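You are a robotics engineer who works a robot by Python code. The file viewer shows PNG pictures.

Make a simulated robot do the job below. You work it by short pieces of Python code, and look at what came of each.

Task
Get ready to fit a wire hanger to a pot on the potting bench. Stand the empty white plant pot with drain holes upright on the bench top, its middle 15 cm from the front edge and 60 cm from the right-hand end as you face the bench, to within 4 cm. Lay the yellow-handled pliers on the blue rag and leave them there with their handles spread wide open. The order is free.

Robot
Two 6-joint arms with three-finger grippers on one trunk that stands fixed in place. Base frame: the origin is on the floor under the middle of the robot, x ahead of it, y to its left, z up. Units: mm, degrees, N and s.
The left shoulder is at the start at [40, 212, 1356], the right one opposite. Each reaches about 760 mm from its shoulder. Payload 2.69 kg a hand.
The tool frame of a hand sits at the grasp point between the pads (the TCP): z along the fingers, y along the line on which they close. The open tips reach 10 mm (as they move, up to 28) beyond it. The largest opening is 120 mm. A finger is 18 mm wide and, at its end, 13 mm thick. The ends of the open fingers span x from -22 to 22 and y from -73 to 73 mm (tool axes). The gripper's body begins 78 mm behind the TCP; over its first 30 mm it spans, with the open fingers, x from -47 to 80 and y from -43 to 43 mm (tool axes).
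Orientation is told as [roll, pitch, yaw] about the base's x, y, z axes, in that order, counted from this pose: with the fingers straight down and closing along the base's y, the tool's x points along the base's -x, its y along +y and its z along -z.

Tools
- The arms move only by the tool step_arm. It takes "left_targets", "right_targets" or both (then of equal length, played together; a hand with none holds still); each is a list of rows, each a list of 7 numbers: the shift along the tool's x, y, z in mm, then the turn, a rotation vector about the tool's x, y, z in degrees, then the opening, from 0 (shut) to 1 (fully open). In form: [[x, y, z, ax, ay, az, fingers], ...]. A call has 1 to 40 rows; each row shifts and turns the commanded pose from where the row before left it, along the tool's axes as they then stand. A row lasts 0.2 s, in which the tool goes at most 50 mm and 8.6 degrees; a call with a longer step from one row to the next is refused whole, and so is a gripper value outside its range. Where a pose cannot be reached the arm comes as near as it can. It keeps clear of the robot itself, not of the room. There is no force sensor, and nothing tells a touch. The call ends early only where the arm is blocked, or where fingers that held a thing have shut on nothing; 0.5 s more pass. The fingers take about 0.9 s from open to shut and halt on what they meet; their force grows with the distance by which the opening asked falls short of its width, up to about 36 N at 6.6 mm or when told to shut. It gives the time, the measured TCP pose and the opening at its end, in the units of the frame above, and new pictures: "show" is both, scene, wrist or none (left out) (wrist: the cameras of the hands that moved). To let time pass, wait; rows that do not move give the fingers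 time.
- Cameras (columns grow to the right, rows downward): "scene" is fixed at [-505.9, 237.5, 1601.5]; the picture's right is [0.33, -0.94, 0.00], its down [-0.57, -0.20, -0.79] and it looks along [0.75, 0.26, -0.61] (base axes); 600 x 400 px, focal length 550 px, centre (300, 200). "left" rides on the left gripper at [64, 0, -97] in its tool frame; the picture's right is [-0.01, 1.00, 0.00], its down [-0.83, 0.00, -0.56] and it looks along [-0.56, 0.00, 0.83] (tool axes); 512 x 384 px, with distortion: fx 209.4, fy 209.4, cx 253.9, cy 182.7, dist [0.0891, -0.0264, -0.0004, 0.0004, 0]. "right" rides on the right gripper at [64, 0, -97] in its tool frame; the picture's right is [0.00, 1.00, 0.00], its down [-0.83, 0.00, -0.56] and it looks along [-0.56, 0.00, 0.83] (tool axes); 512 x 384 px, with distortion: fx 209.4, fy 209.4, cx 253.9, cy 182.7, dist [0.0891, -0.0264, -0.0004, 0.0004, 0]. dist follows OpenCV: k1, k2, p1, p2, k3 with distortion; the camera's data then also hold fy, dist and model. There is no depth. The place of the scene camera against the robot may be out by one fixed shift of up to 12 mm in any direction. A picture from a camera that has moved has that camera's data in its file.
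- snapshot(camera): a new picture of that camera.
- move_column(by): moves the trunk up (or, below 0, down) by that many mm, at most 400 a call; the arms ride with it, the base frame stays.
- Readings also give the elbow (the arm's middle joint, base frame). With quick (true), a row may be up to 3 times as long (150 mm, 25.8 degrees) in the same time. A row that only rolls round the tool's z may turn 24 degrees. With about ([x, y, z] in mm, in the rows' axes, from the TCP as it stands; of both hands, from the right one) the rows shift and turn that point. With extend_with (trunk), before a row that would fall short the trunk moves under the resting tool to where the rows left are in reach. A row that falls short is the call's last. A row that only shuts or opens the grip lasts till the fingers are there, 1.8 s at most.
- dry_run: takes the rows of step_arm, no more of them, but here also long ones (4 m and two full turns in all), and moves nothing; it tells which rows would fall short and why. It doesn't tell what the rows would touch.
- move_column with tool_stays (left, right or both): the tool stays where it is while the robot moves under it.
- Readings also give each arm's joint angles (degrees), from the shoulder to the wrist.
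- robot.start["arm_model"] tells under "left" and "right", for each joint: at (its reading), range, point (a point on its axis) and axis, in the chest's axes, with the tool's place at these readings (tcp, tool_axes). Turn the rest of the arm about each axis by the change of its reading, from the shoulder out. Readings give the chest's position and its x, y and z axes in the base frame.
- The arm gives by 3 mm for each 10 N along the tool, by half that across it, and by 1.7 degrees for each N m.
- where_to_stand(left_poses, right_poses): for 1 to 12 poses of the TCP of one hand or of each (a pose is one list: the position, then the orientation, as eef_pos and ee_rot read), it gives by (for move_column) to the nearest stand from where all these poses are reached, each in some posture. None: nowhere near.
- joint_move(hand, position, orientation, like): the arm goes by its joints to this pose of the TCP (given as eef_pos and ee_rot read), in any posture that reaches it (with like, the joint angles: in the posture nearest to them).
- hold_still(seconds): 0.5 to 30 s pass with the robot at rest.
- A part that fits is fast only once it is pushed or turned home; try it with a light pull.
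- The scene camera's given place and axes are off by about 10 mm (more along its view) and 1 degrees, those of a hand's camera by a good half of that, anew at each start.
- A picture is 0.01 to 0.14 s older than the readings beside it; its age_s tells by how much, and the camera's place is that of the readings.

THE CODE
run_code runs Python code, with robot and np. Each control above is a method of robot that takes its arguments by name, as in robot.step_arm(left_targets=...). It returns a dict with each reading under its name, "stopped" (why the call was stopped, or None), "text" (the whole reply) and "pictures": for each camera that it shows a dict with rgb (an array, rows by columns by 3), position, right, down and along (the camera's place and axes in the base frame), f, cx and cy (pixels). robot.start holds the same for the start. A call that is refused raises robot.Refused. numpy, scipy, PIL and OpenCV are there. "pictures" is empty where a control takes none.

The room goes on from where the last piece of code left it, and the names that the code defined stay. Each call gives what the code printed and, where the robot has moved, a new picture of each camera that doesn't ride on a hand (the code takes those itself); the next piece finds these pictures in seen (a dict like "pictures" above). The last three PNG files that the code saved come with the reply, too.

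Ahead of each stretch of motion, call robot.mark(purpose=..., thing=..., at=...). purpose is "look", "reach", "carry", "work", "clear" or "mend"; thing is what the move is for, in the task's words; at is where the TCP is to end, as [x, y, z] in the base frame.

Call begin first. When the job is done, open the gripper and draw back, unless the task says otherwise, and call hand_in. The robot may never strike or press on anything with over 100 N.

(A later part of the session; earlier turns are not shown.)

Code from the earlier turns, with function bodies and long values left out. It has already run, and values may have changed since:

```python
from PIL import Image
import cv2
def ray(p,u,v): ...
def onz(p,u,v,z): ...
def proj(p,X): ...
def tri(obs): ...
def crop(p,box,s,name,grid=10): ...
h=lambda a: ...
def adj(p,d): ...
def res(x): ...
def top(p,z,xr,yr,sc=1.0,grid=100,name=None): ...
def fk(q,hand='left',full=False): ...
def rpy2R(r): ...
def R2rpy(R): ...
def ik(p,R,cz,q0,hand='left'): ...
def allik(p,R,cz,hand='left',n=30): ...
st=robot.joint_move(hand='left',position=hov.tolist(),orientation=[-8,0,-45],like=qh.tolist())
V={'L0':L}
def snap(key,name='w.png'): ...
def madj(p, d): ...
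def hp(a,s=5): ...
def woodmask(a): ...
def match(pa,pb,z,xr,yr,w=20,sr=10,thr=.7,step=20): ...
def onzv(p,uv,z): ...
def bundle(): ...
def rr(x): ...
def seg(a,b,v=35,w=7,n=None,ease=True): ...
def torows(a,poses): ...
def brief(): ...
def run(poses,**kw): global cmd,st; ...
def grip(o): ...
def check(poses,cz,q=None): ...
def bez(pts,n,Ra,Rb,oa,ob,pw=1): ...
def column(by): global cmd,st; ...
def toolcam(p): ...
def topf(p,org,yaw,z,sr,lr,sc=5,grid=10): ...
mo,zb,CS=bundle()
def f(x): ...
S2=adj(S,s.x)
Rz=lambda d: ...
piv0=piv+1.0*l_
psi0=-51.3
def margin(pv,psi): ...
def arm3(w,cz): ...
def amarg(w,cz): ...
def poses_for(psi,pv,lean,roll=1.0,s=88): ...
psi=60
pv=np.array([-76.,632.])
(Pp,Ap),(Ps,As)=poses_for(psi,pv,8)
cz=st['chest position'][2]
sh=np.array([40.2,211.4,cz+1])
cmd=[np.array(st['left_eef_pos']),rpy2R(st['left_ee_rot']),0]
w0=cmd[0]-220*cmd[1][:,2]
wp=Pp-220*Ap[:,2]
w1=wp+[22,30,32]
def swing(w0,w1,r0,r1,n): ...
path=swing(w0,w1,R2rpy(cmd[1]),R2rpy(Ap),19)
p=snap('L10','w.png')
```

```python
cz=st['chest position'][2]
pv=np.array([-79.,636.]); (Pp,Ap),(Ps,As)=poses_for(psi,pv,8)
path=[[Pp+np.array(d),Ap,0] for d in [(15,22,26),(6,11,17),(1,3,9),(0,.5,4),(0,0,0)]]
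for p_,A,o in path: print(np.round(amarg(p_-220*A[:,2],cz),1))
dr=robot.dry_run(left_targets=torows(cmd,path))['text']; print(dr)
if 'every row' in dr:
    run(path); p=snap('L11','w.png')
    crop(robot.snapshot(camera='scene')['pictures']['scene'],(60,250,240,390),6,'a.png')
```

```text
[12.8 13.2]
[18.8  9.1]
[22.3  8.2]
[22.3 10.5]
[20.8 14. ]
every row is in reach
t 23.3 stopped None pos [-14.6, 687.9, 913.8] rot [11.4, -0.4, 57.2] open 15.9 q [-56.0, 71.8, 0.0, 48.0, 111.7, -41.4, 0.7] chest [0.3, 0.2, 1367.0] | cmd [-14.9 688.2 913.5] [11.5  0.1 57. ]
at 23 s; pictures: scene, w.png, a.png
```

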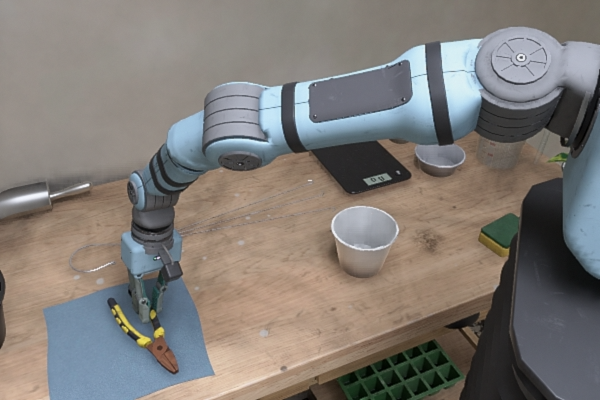

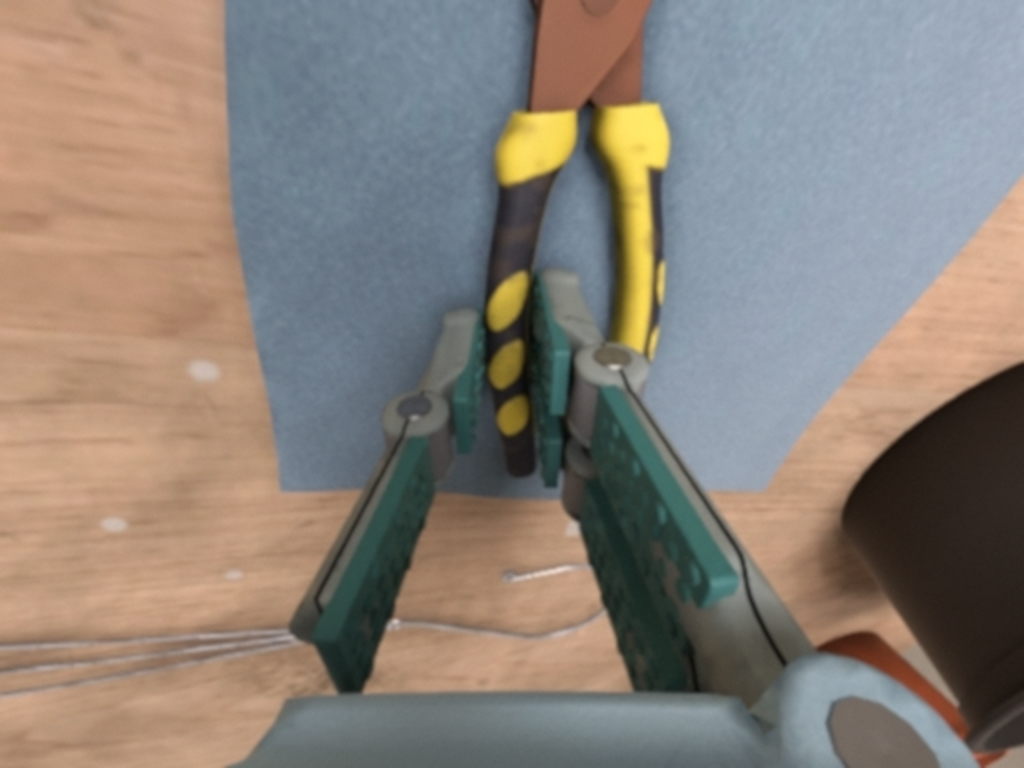

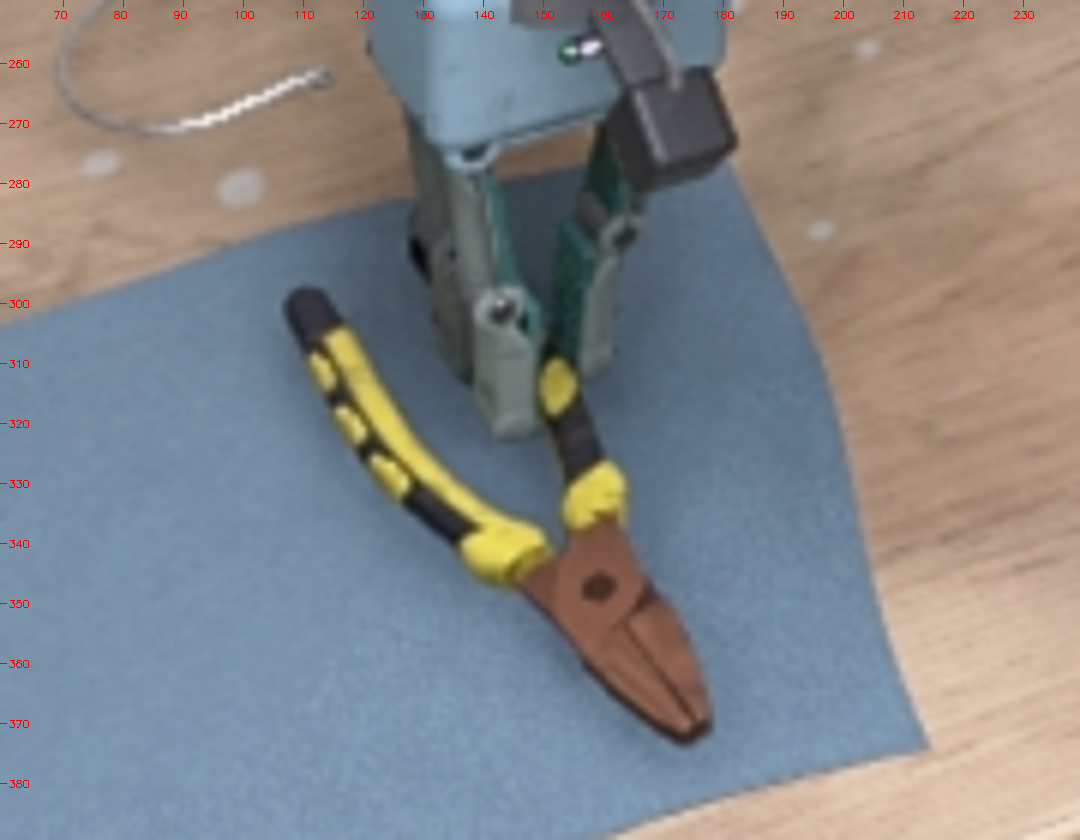

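```python
c10,c11=madj(V['L10'],mo),madj(V['L11'],mo)
def blob(p,u,v,r=11):
    a=p['rgb'].astype(float); u0,v0=int(round(u)),int(round(v)); w=a[v0-r:v0+r+1,u0-r:u0+r+1]; s=w[...,2]/w[...,0]; s=np.clip(s-(np.median(s)+s.max())/2,0,None)>0
    yy,xx=np.nonzero(s); return u0-r+xx.mean(),v0-r+yy.mean()
for a,b in [((215,222),(204,371)),((130,390),(113,524)),((245,457),(233,574))]:
    A_,B_=blob(c10,h(a[0]),h(a[1])),blob(c11,h(b[0]),h(b[1])); print(tri([(c10,*A_),(c11,*B_)]))
for a,b in [((289,366),(279,490)),((755,401),(769,491))]: print('rag',tri([(c10,h(a[0]),h(a[1])),(c11,h(b[0]),h(b[1]))]))
# texture of the rag: best height by correlation
for z in range(874,894,2):
    cc=[]
    for xr,yr in [((-160,-110),(720,780)),((5,45),(645,685))]:
        A_=hp(top(c10,z,xr,yr,2,0),6);B_=hp(top(c11,z,xr,yr,2,0),6); r=cv2.matchTemplate(A_,B_[10:-10,10:-10],cv2.TM_CCOEFF_NORMED); i,j=np.unravel_index(r.argmax(),r.shape); cc.append((round(float(r.max()),2),(i-10)/2,(j-10)/2))
    print(z,np.array(cc).tolist())
Image.fromarray(np.hstack([cv2.resize(V[k]['rgb'][0:250,220:350],None,fx=3,fy=3,interpolation=cv2.INTER_CUBIC) for k in ['L8','L10','L11']])).save('a.png')
```

```text
(array([ 65.2, 645.8, 878.8]), [0.4, 0.4])
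(array([139.9, 670. , 879.6]), [0.2, 0.2])
(array([141.7, 719.5, 880.4]), [0.3, 0.3])
rag (array([ 91.3, 697.2, 880. ]), [0.1, 0.1])
rag (array([-75.7, 866.4, 885.4]), [1.3, 1.3])
874 [[0.87, -2.0, 4.0], [0.82, 1.0, 2.5]]
876 [[0.87, -2.0, 3.5], [0.82, 0.5, 2.0]]
878 [[0.88, -2.0, 2.5], [0.83, 0.0, 1.5]]
880 [[0.89, -2.0, 2.0], [0.83, -0.5, 1.0]]
882 [[0.9, -2.0, 1.0], [0.83, -1.0, 0.5]]
884 [[0.91, -2.0, 0.5], [0.83, -1.5, 0.0]]
886 [[0.91, -2.0, -0.5], [0.83, -2.0, -0.5]]
888 [[0.91, -2.0, -1.0], [0.82, -2.5, -1.0]]
890 [[0.91, -2.0, -2.0], [0.81, -3.0, -1.5]]
892 [[0.89, -2.0, -2.5], [0.8, -4.0, -2.0]]
at 23 s; pictures: a.png
```

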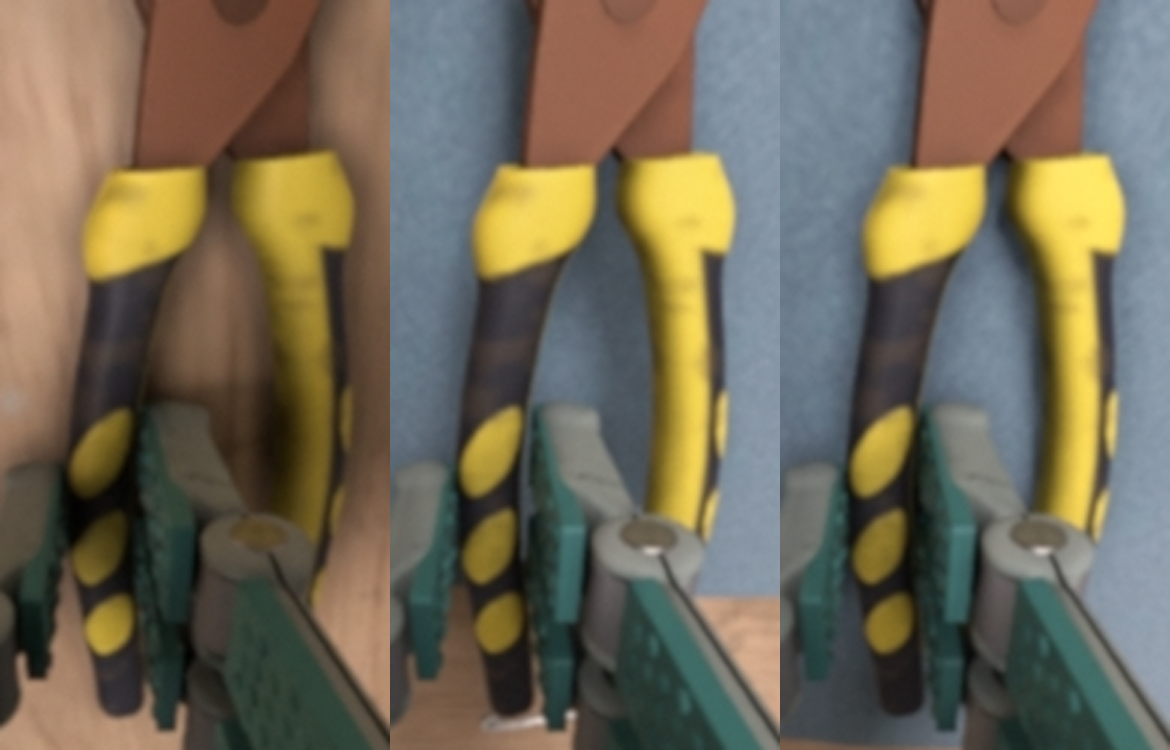

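```python
robot.mark(purpose='clear',thing='yellow-handled pliers',at=cmd[0].tolist())
grip(.2)
p=snap('L12','w.png'); c12=madj(p,mo); zr=882.
Image.fromarray(np.hstack([topf(c12,pv,psi,zr+8,(-20,160),(-45,45)),topf(madj(V['L8'],mo),piv0,psi0,zb+8,(-20,160),(-45,45)),topf(madj(V['L5'],mo),piv0,psi0,zb+8,(-20,160),(-45,45))])).save('a.png')
```

```text
t 23.9 stopped None pos [-13.7, 687.1, 913.8] rot [11.5, -0.4, 57.3] open 24.3 q [-55.1, 71.4, 0.0, 47.5, 110.9, -41.9, 0.8] chest [-0.1, 0.7, 1366.9] | cmd [-14.9 688.2 913.5] [11.5  0.1 57. ]
at 24 s; pictures: scene, w.png, a.png
```

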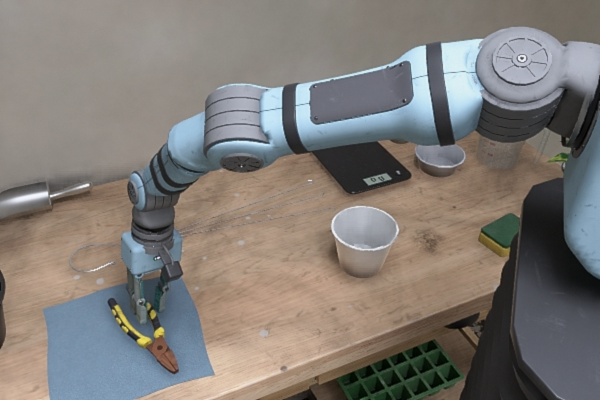

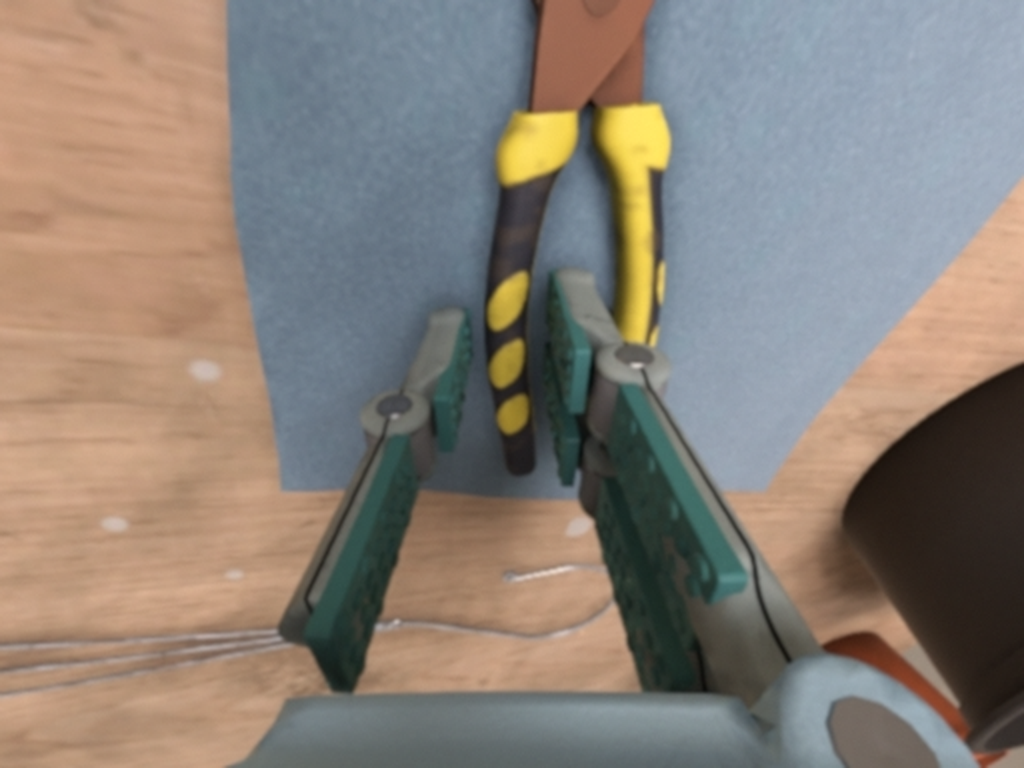

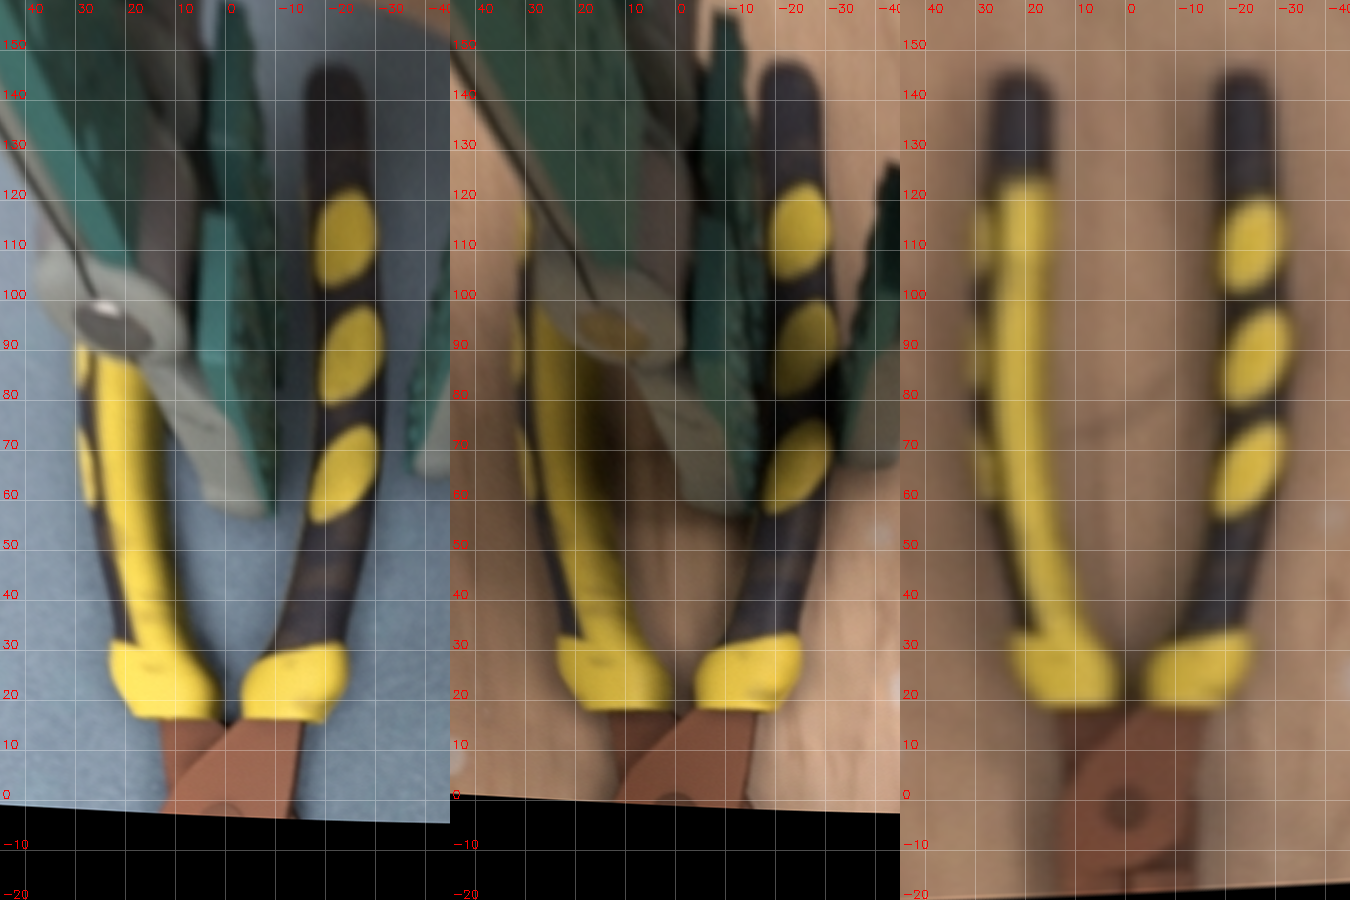

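```python
tc=toolcam(V['L6']); kn=[]
for o_,(u,v) in [(2,(446,411)),(15.9,(414,405)),(24.3,(394,405)),(29.8,(381,404)),(119.7,(93,470))]:
    o,d=ray(tc,h(u),h(v)); kn.append((o_,*(o+d*(7-o[0])/d[0])[1:]))
print(np.round(kn,1))
av=Rz(psi)[:,0]; lv=Rz(psi)[:,1]; O=np.r_[pv,0]
def tippose(s_,l,z,roll,lean,yaw,o):
    A=rpy2R([roll,-lean,yaw]); return [O+av*s_+lv*l+[0,0,z]-27.5*A[:,2],A,o]
t0=cmd[0]+27.5*cmd[1][:,2]; s0,l0=(t0-O)@av,(t0-O)@lv; print(s0,l0,t0[2])
path=[tippose(s0,l0-.5,896,10,0,57,.2),tippose(s0+1,l0,906,8,.5,57.5,.2),tippose(s0+4,-17,910,5.5,2,58.5,.1),tippose(86,-7,909,2.5,4,59.5,0),tippose(88,-2,906,1,5.5,60,0)]
ins=[tippose(88,-2,896,1,6,60,0),tippose(88,-2,887,1,7,60,0)]
for p_,A,o in path+ins: print((p_-220*A[:,2]).round(),np.round(amarg(p_-220*A[:,2],cz),1))
dr=robot.dry_run(left_targets=torows(cmd,path+ins))['text']; print(dr)
if 'every row' in dr:
    robot.mark(purpose='reach',thing='handles of the pliers',at=ins[-1][0].tolist())
    run(path); p=snap('L13','w.png')
    Image.fromarray(topf(madj(p,mo),pv,psi,890.5,(-20,160),(-45,45))).save('a.png')
    crop(robot.snapshot(camera='scene')['pictures']['scene'],(60,250,240,390),6,'b.png')
```

```text
[[  2.  -13.1 -27.3]
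 [ 15.9 -20.3 -25.2]
 [ 24.3 -24.6 -25.2]
 [ 29.8 -27.4 -24.8]
 [119.7 -72.3 -42.1]]
77.46659530118515 -23.907456214082313 886.5521116669604
[  17.  667. 1140.] [23.   5.4]
[   9.  672. 1151.] [23.7 -1.7]
[  -8.  678. 1156.] [18.5 -1.2]
[ -29.  687. 1156.] [8.4 6. ]
[ -41.  689. 1152.] [ 3.6 10. ]
[ -42.  687. 1142.] [ 0.8 15.7]
[ -45.  683. 1133.] [-0.3 19.6]
every row is in reach
t 25.4 stopped None pos [-33.6, 706.8, 933.2] rot [0.7, -5.5, 60.1] open 0.0 q [-54.4, 68.1, 0.0, 31.1, 139.8, -47.5, -28.6] chest [-0.1, 1.0, 1366.9] | cmd [-34.2 708.7 933.4] [ 1.  -5.5 60. ]
at 25 s; pictures: scene, w.png, a.png, b.png
```

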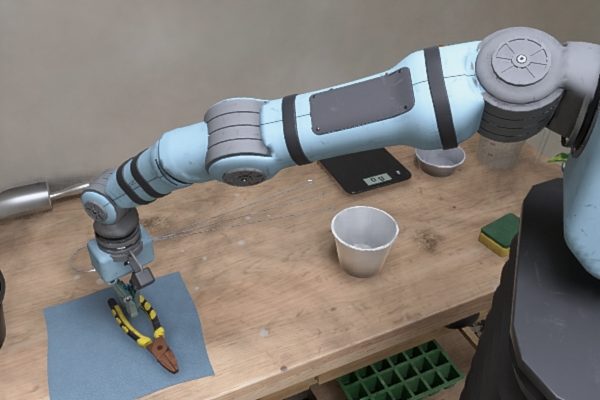

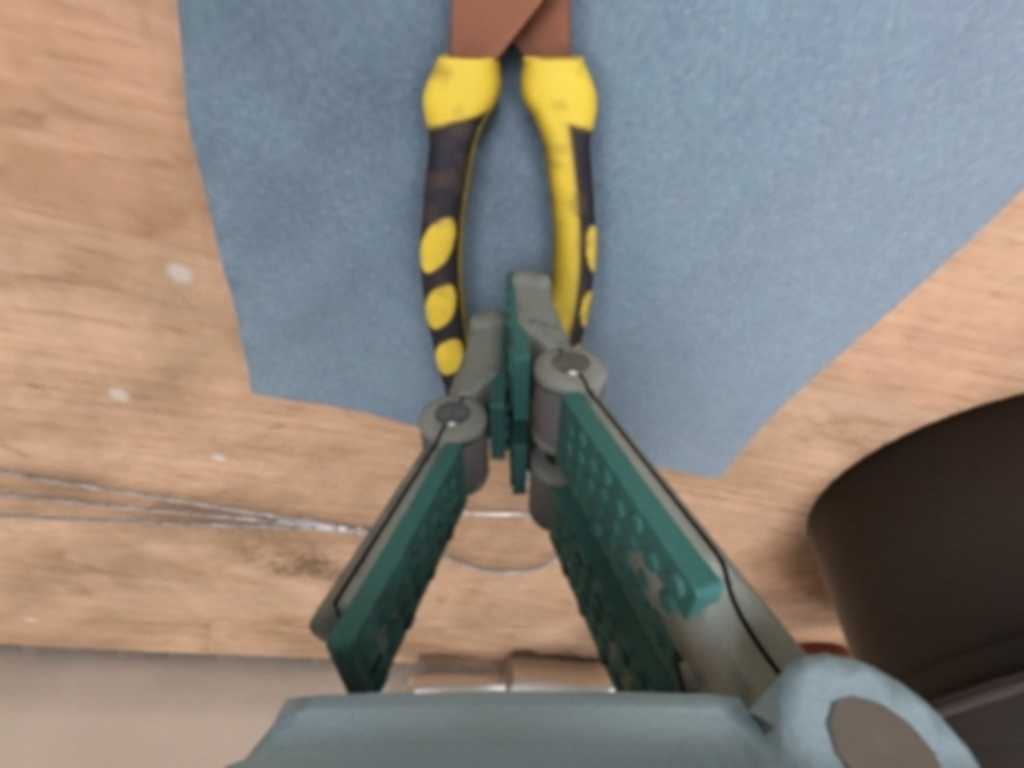

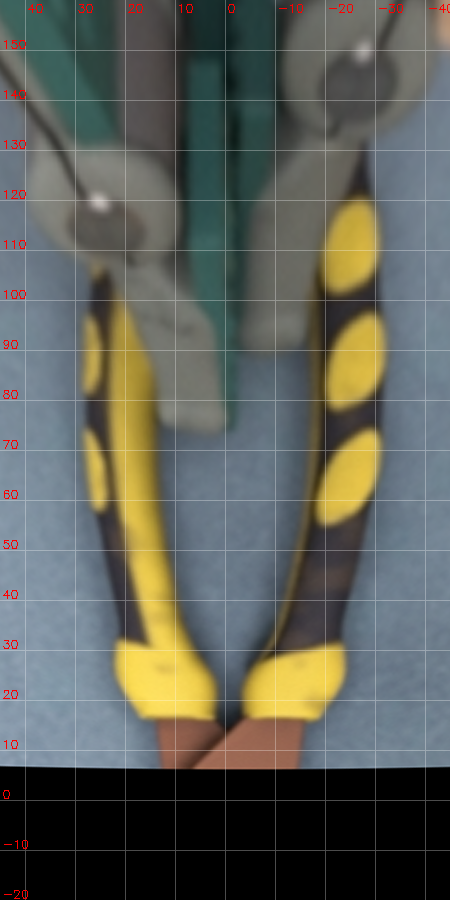

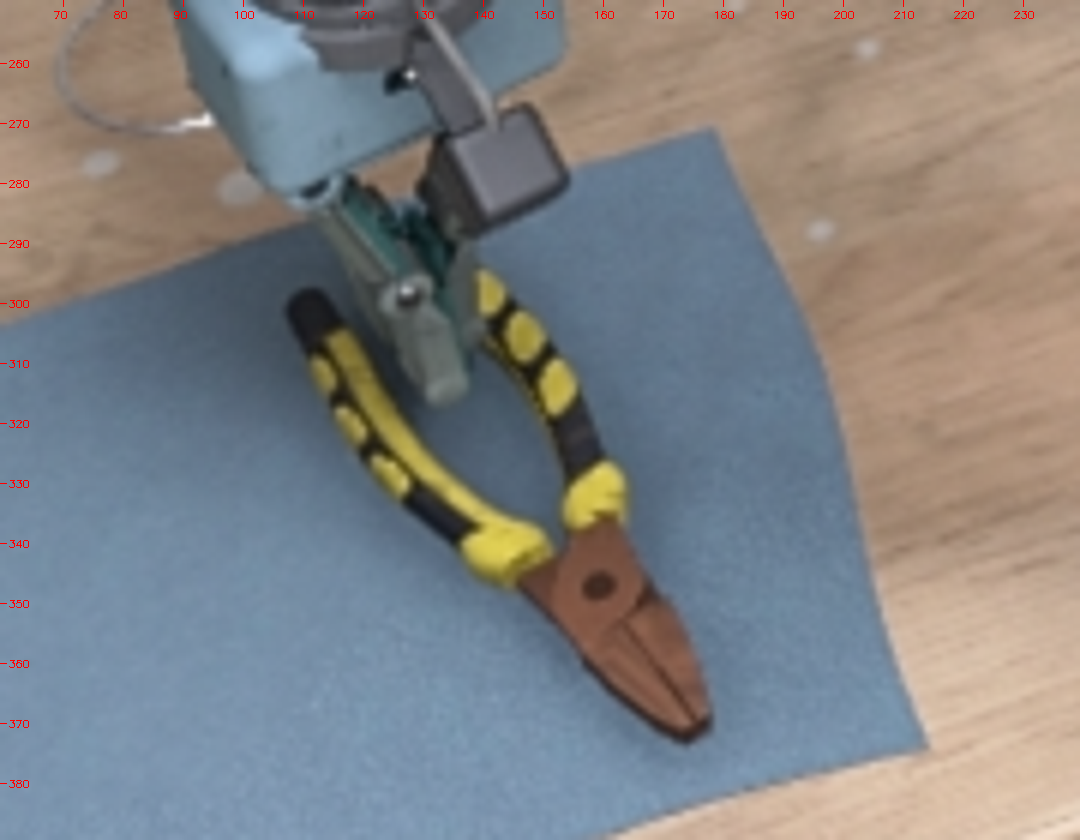

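```python
ext=lambda o:28-(61-np.sqrt(61**2-((o-34)/2)**2))
def spreadpose(o,z=887.5,lean=8,s_=87,l=-1.6,roll=1.2):
    A=rpy2R([roll,-lean,60]); return [O+av*s_+lv*l+[0,0,z]-ext(max(o,34))*A[:,2],A,o/120]
path=[spreadpose(0,899,6.3),spreadpose(0,891,7.5),spreadpose(0)]+[spreadpose(o) for o in (0,13,22,31,40,49,57,64)]
for p_,A,o in path[:3]+path[-1:]: print((p_-220*A[:,2]).round(),np.round(amarg(p_-220*A[:,2],cz),1))
dr=robot.dry_run(left_targets=torows(cmd,path))['text']; print(dr)
if 'every row' in dr:
    robot.mark(purpose='work',thing='handles of the pliers',at=path[-1][0].tolist())
    run(path); p=snap('L14','w.png')
    Image.fromarray(topf(madj(p,mo),pv,psi,890.5,(-20,160),(-110,110),4)).save('a.png')
    crop(robot.snapshot(camera='scene')['pictures']['scene'],(40,250,240,400),6,'b.png')
```

```text
[ -43.  684. 1145.] [ 4.2 11.2]
[ -46.  680. 1137.] [ 4.  13.6]
[ -47.  678. 1133.] [ 3.8 14.9]
[ -47.  678. 1131.] [ 2.8 16.6]
every row is in reach
t 29.1 stopped None pos [-34.4, 706.4, 914.5] rot [1.3, -8.4, 60.5] open 63.9 q [-51.1, 65.1, 0.0, 31.4, 136.5, -42.8, -28.5] chest [0.1, 1.0, 1366.9] | cmd [-35.5 707.1 913.4] [ 1.2 -8.  60. ]
at 29 s; pictures: scene, w.png, a.png, b.png
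```

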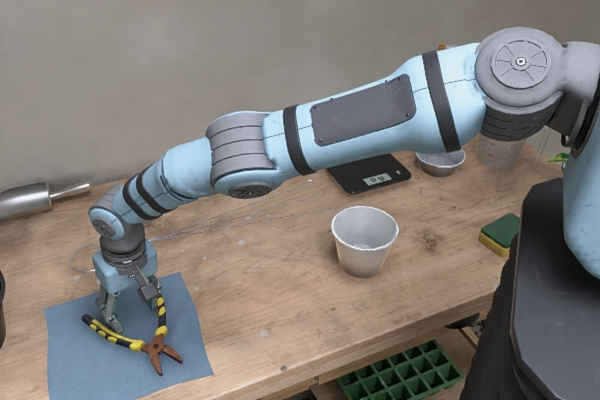

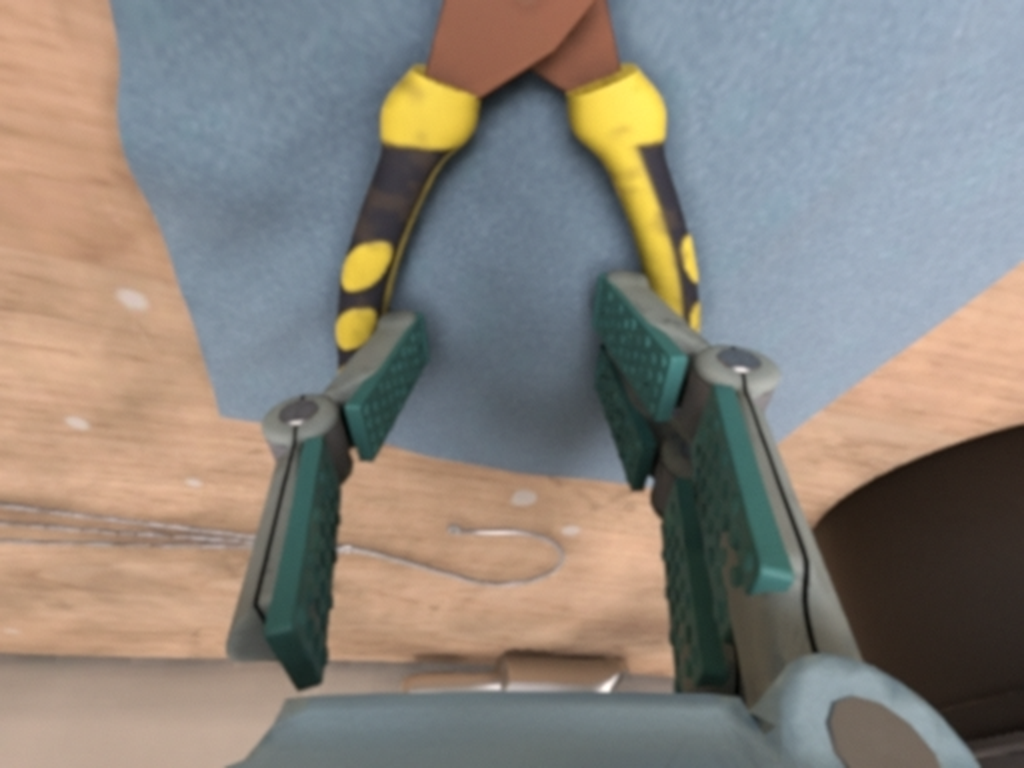

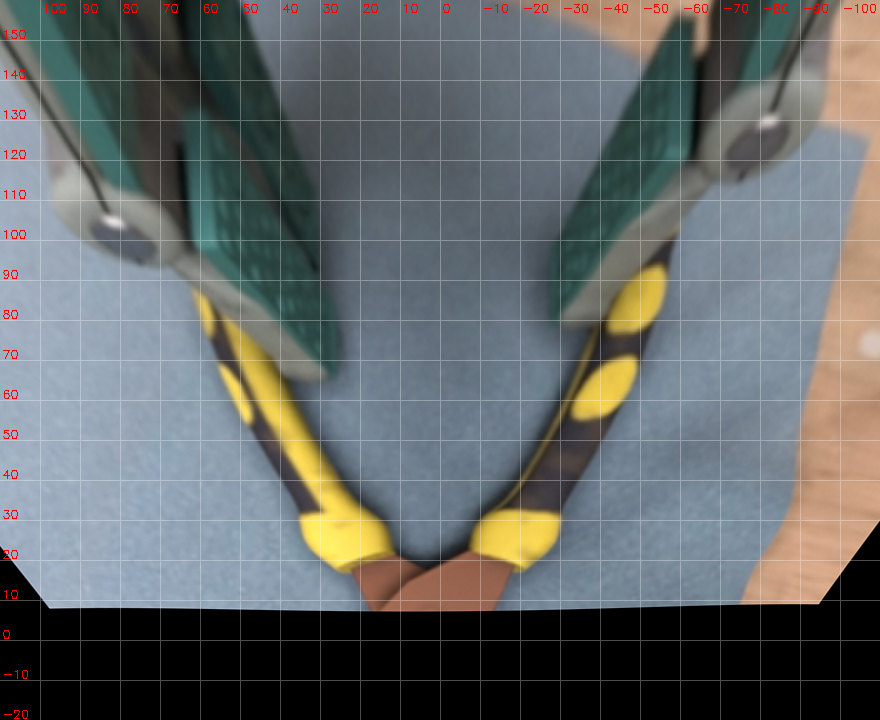

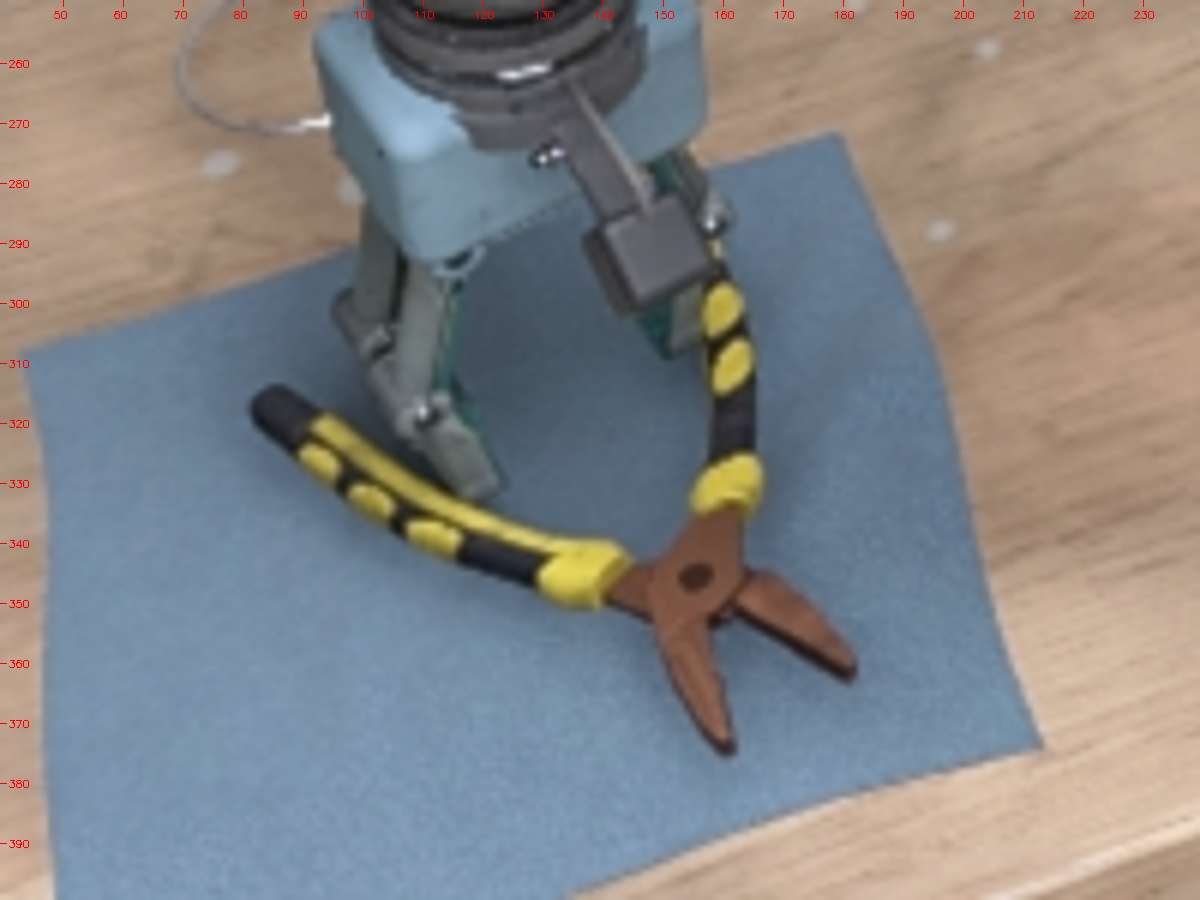

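```python
def dotsS(p,guess):
    a=p['rgb'].astype(float); y=np.clip((a[...,0]+a[...,1])/2-a[...,2]-50,0,None); out=[]
    for u,v in guess:
        for it in range(6):
            yy,xx=np.mgrid[:400,:600]; w=y*(((xx-u)**2+(yy-v)**2)<3.2**2); u,v=(w*xx).sum()/w.sum(),(w*yy).sum()/w.sum()
        out.append((u,v))
    return out
def ang(pts,z=896):
    X=onzv(S2,[(40+x/6-.5,250+y/6-.5) for x,y in pts],z)[:,:2]; a,b=X[1]-X[0],X[2]-X[0]
    print(X.round(1).tolist(),'angle',np.degrees(np.arccos(a@b/np.linalg.norm(a)/np.linalg.norm(b))).round(1),'dist',np.linalg.norm(a-b).round(1))
ang([(696,575),(848,672),(734,745)])
tc=toolcam(V['L6'])
for (u,v),x in [((420,316),5),((599,279),18),((362,403),8),((686,357),20)]:
    o,d=ray(tc,h(u),h(v)); print((o+d*(x-o[0])/d[0]).round(1))
path=[spreadpose(o) for o in (70,76)]
run(path); p=snap('L15','w.png')
Image.fromarray(topf(madj(p,mo),pv,psi,890.5,(-20,160),(-110,110),4)).save('a.png')
crop(robot.snapshot(camera='scene')['pictures']['scene'],(40,250,240,400),6,'b.png')
```

```text
[[-71.5, 633.4], [-83.6, 581.1], [-112.6, 596.7]] angle 35.2 dist 32.9
[  5.  -27.1  20.5]
[18.  26.1 17.5]
[  8.  -31.  -25.6]
[ 20.   34.8 -26.7]
t 30.3 stopped None pos [-35.1, 705.5, 911.8] rot [1.1, -8.3, 60.5] open 75.2 q [-49.3, 64.5, 0.0, 30.0, 135.0, -43.6, -28.7] chest [-0.1, 0.5, 1366.9] | cmd [-35.4 707.4 911.5] [ 1.2 -8.  60. ]
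at 30 s; pictures: scene, w.png, a.png, b.png
```

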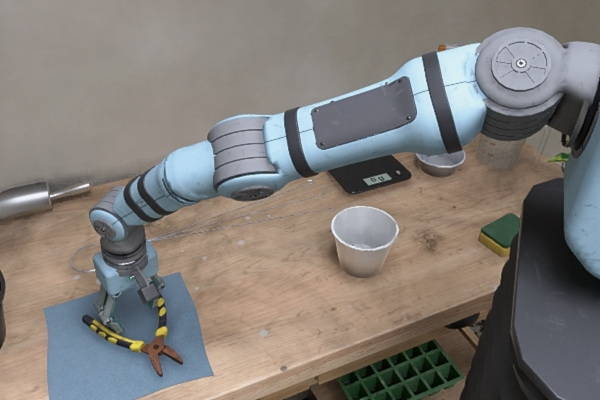

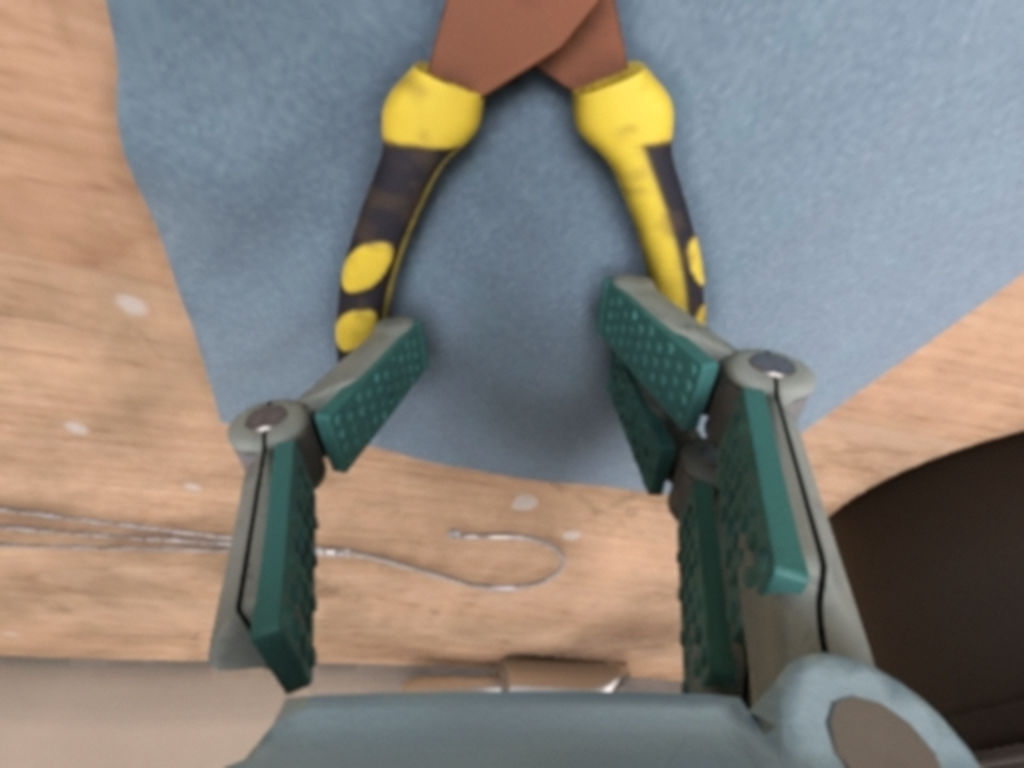

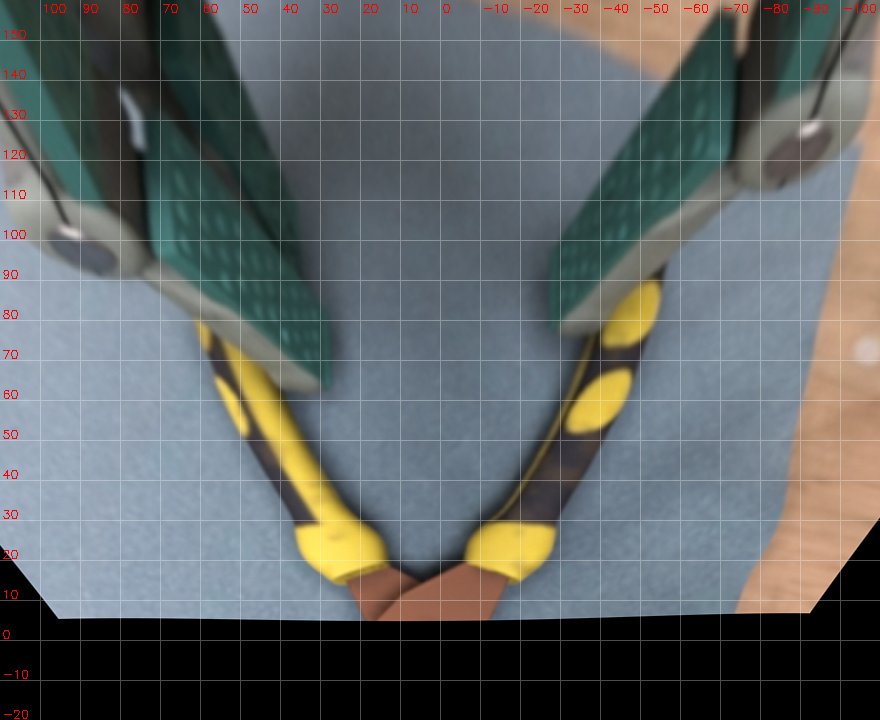

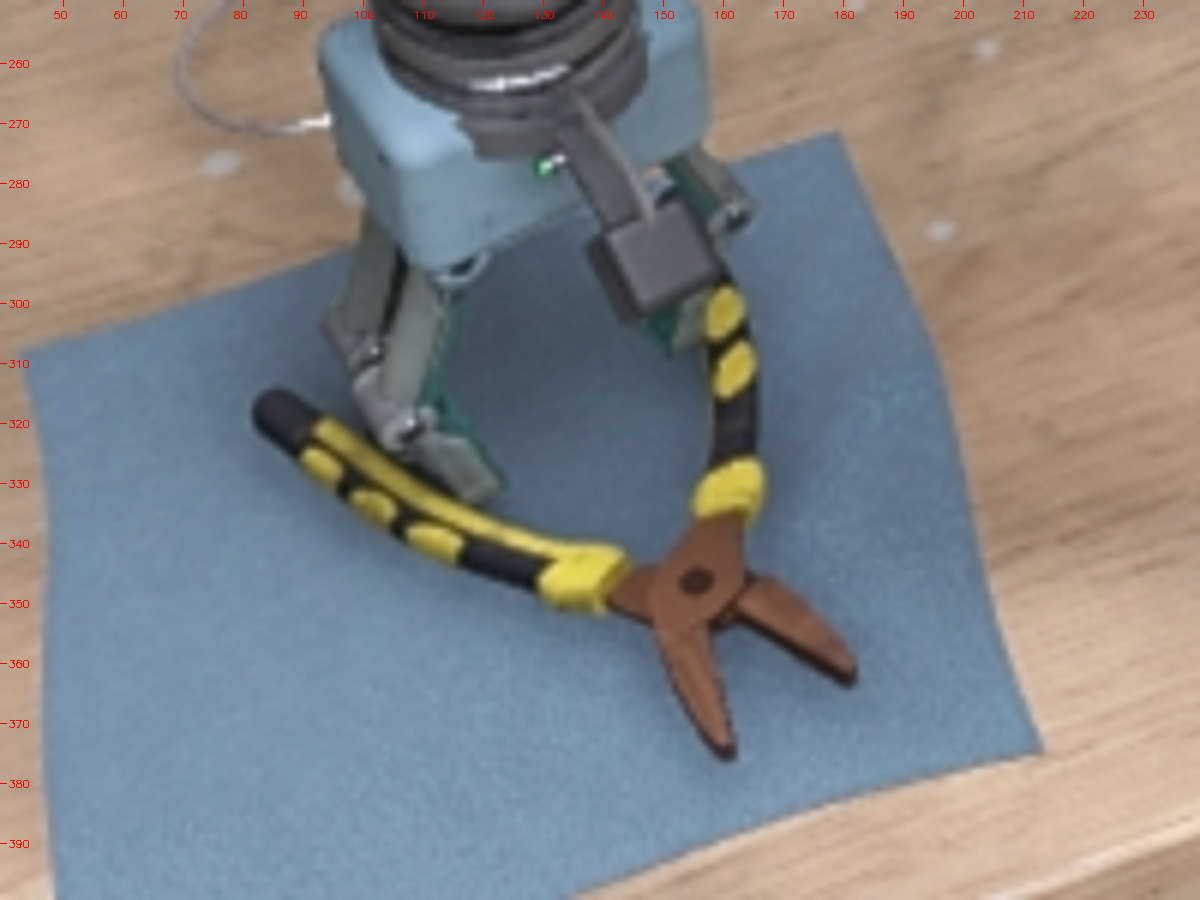

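```python
cz=st['chest position'][2]; sh=np.array([40.2,211.4,cz+1])
path=[spreadpose(60,888),spreadpose(44,888.5),spreadpose(38,889),spreadpose(38,899,6.3),spreadpose(38,911,4.6)]
w0=path[-1][0]-220*path[-1][1][:,2]; w1=np.array([150,690,1255.])
sw=swing(w0,w1,R2rpy(path[-1][1]),[0,0,35],9)
for i,q in enumerate(sw): q[2]=38/120+(1-38/120)*max(0,i-2)/6
path+=sw
for p_,A,o in path: print(p_.round(),round(o,2),np.round(amarg(p_-220*A[:,2],cz),1),np.round(arm3(p_-220*A[:,2],cz),0))
dr=robot.dry_run(left_targets=torows(cmd,path))['text']; print(dr)
if 'every row' in dr:
    robot.mark(purpose='clear',thing='yellow-handled pliers',at=path[-1][0].tolist())
    run(path); p=snap('L16','w.png')
    sc=robot.snapshot(camera='scene')['pictures']['scene']
    crop(sc,(40,250,240,400),6,'b.png'); crop(sc,(310,190,430,290),8,'a.png')
```

```text
[-35. 707. 914.] 0.5 [ 3.3 15.7] [-47.  27.]
[-36. 707. 916.] 0.37 [ 4.2 14.3] [-49.  29.]
[-36. 707. 917.] 0.32 [ 4.5 13.7] [-49.  29.]
[-35. 708. 927.] 0.32 [ 4.2 11.2] [-50.  29.]
[-35. 708. 939.] 0.32 [4.2 8.1] [-53.  29.]
[-23. 707. 945.] 0.32 [8.6 3.6] [-59.  34.]
[ -4. 705. 954.] 0.32 [14.6 -2.5] [-68.  40.]
[ 19. 702. 966.] 0.32 [20.4 -8.4] [-82.  45.]
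Traceback (most recent call last):
  File "code31", line 8, in <module>
    for p_,A,o in path: print(p_.round(),round(o,2),np.round(amarg(p_-220*A[:,2],cz),1),np.round(arm3(p_-220*A[:,2],cz),0))
                                                                                        ~~~~~~~~^^^^^^^^^^^^^^^^^^^^^^^^^^
TypeError: loop of ufunc does not support argument 0 of type NoneType which has no callable rint method
at 30 s; pictures: none, as the robot has not moved
```

```python
path=[spreadpose(60,888),spreadpose(44,888.5),spreadpose(38,889),spreadpose(38,899,6.3),spreadpose(38,911,4.6)]
w0=path[-1][0]-220*path[-1][1][:,2]; w1=sh+[120,496,-132]
sw=swing(w0,w1,R2rpy(path[-1][1]),[0,0,40],8)
for i,q in enumerate(sw): q[2]=38/120+(1-38/120)*max(0,i-1)/6
path+=sw
for p_,A,o in path: print(p_.round(),round(o,2),np.round(amarg(p_-220*A[:,2],cz),1))
dr=robot.dry_run(left_targets=torows(cmd,path))['text']; print(dr)
if 'every row' in dr:
    robot.mark(purpose='clear',thing='yellow-handled pliers',at=path[-1][0].tolist())
    run(path); p=snap('L16','w.png')
    sc=robot.snapshot(camera='scene')['pictures']['scene']
    crop(sc,(40,250,240,400),6,'b.png'); crop(sc,(310,190,430,290),8,'a.png')
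```

```text
[-35. 707. 914.] 0.5 [ 3.3 15.7]
[-36. 707. 916.] 0.37 [ 4.2 14.3]
[-36. 707. 917.] 0.32 [ 4.5 13.7]
[-35. 708. 927.] 0.32 [ 4.2 11.2]
[-35. 708. 939.] 0.32 [4.2 8.1]
[-21. 711. 943.] 0.32 [4.7 8.2]
[  3. 714. 951.] 0.32 [5.2 8.6]
[ 32. 716. 961.] 0.43 [5.8 9.2]
[ 65. 717. 974.] 0.54 [ 6.1 10. ]
[ 97. 716. 987.] 0.66 [6.3 9.9]
[125. 713. 999.] 0.77 [ 6.4 10. ]
[ 147.  710. 1010.] 0.89 [ 6.4 11.5]
[ 160.  707. 1016.] 1.0 [ 6.4 12.9]
every row is in reach
t 33.9 stopped None pos [161.2, 707.2, 1015.8] rot [0.1, -0.1, 40.4] open 119.6 q [-8.1, 77.2, 0.0, 33.8, 89.7, -74.6, -16.6] chest [0.3, 0.8, 1366.9] | cmd [ 160.2  707.4 1015.9] [ 0.  0. 40.]
at 34 s; pictures: scene, w.png, b.png, a.png
```

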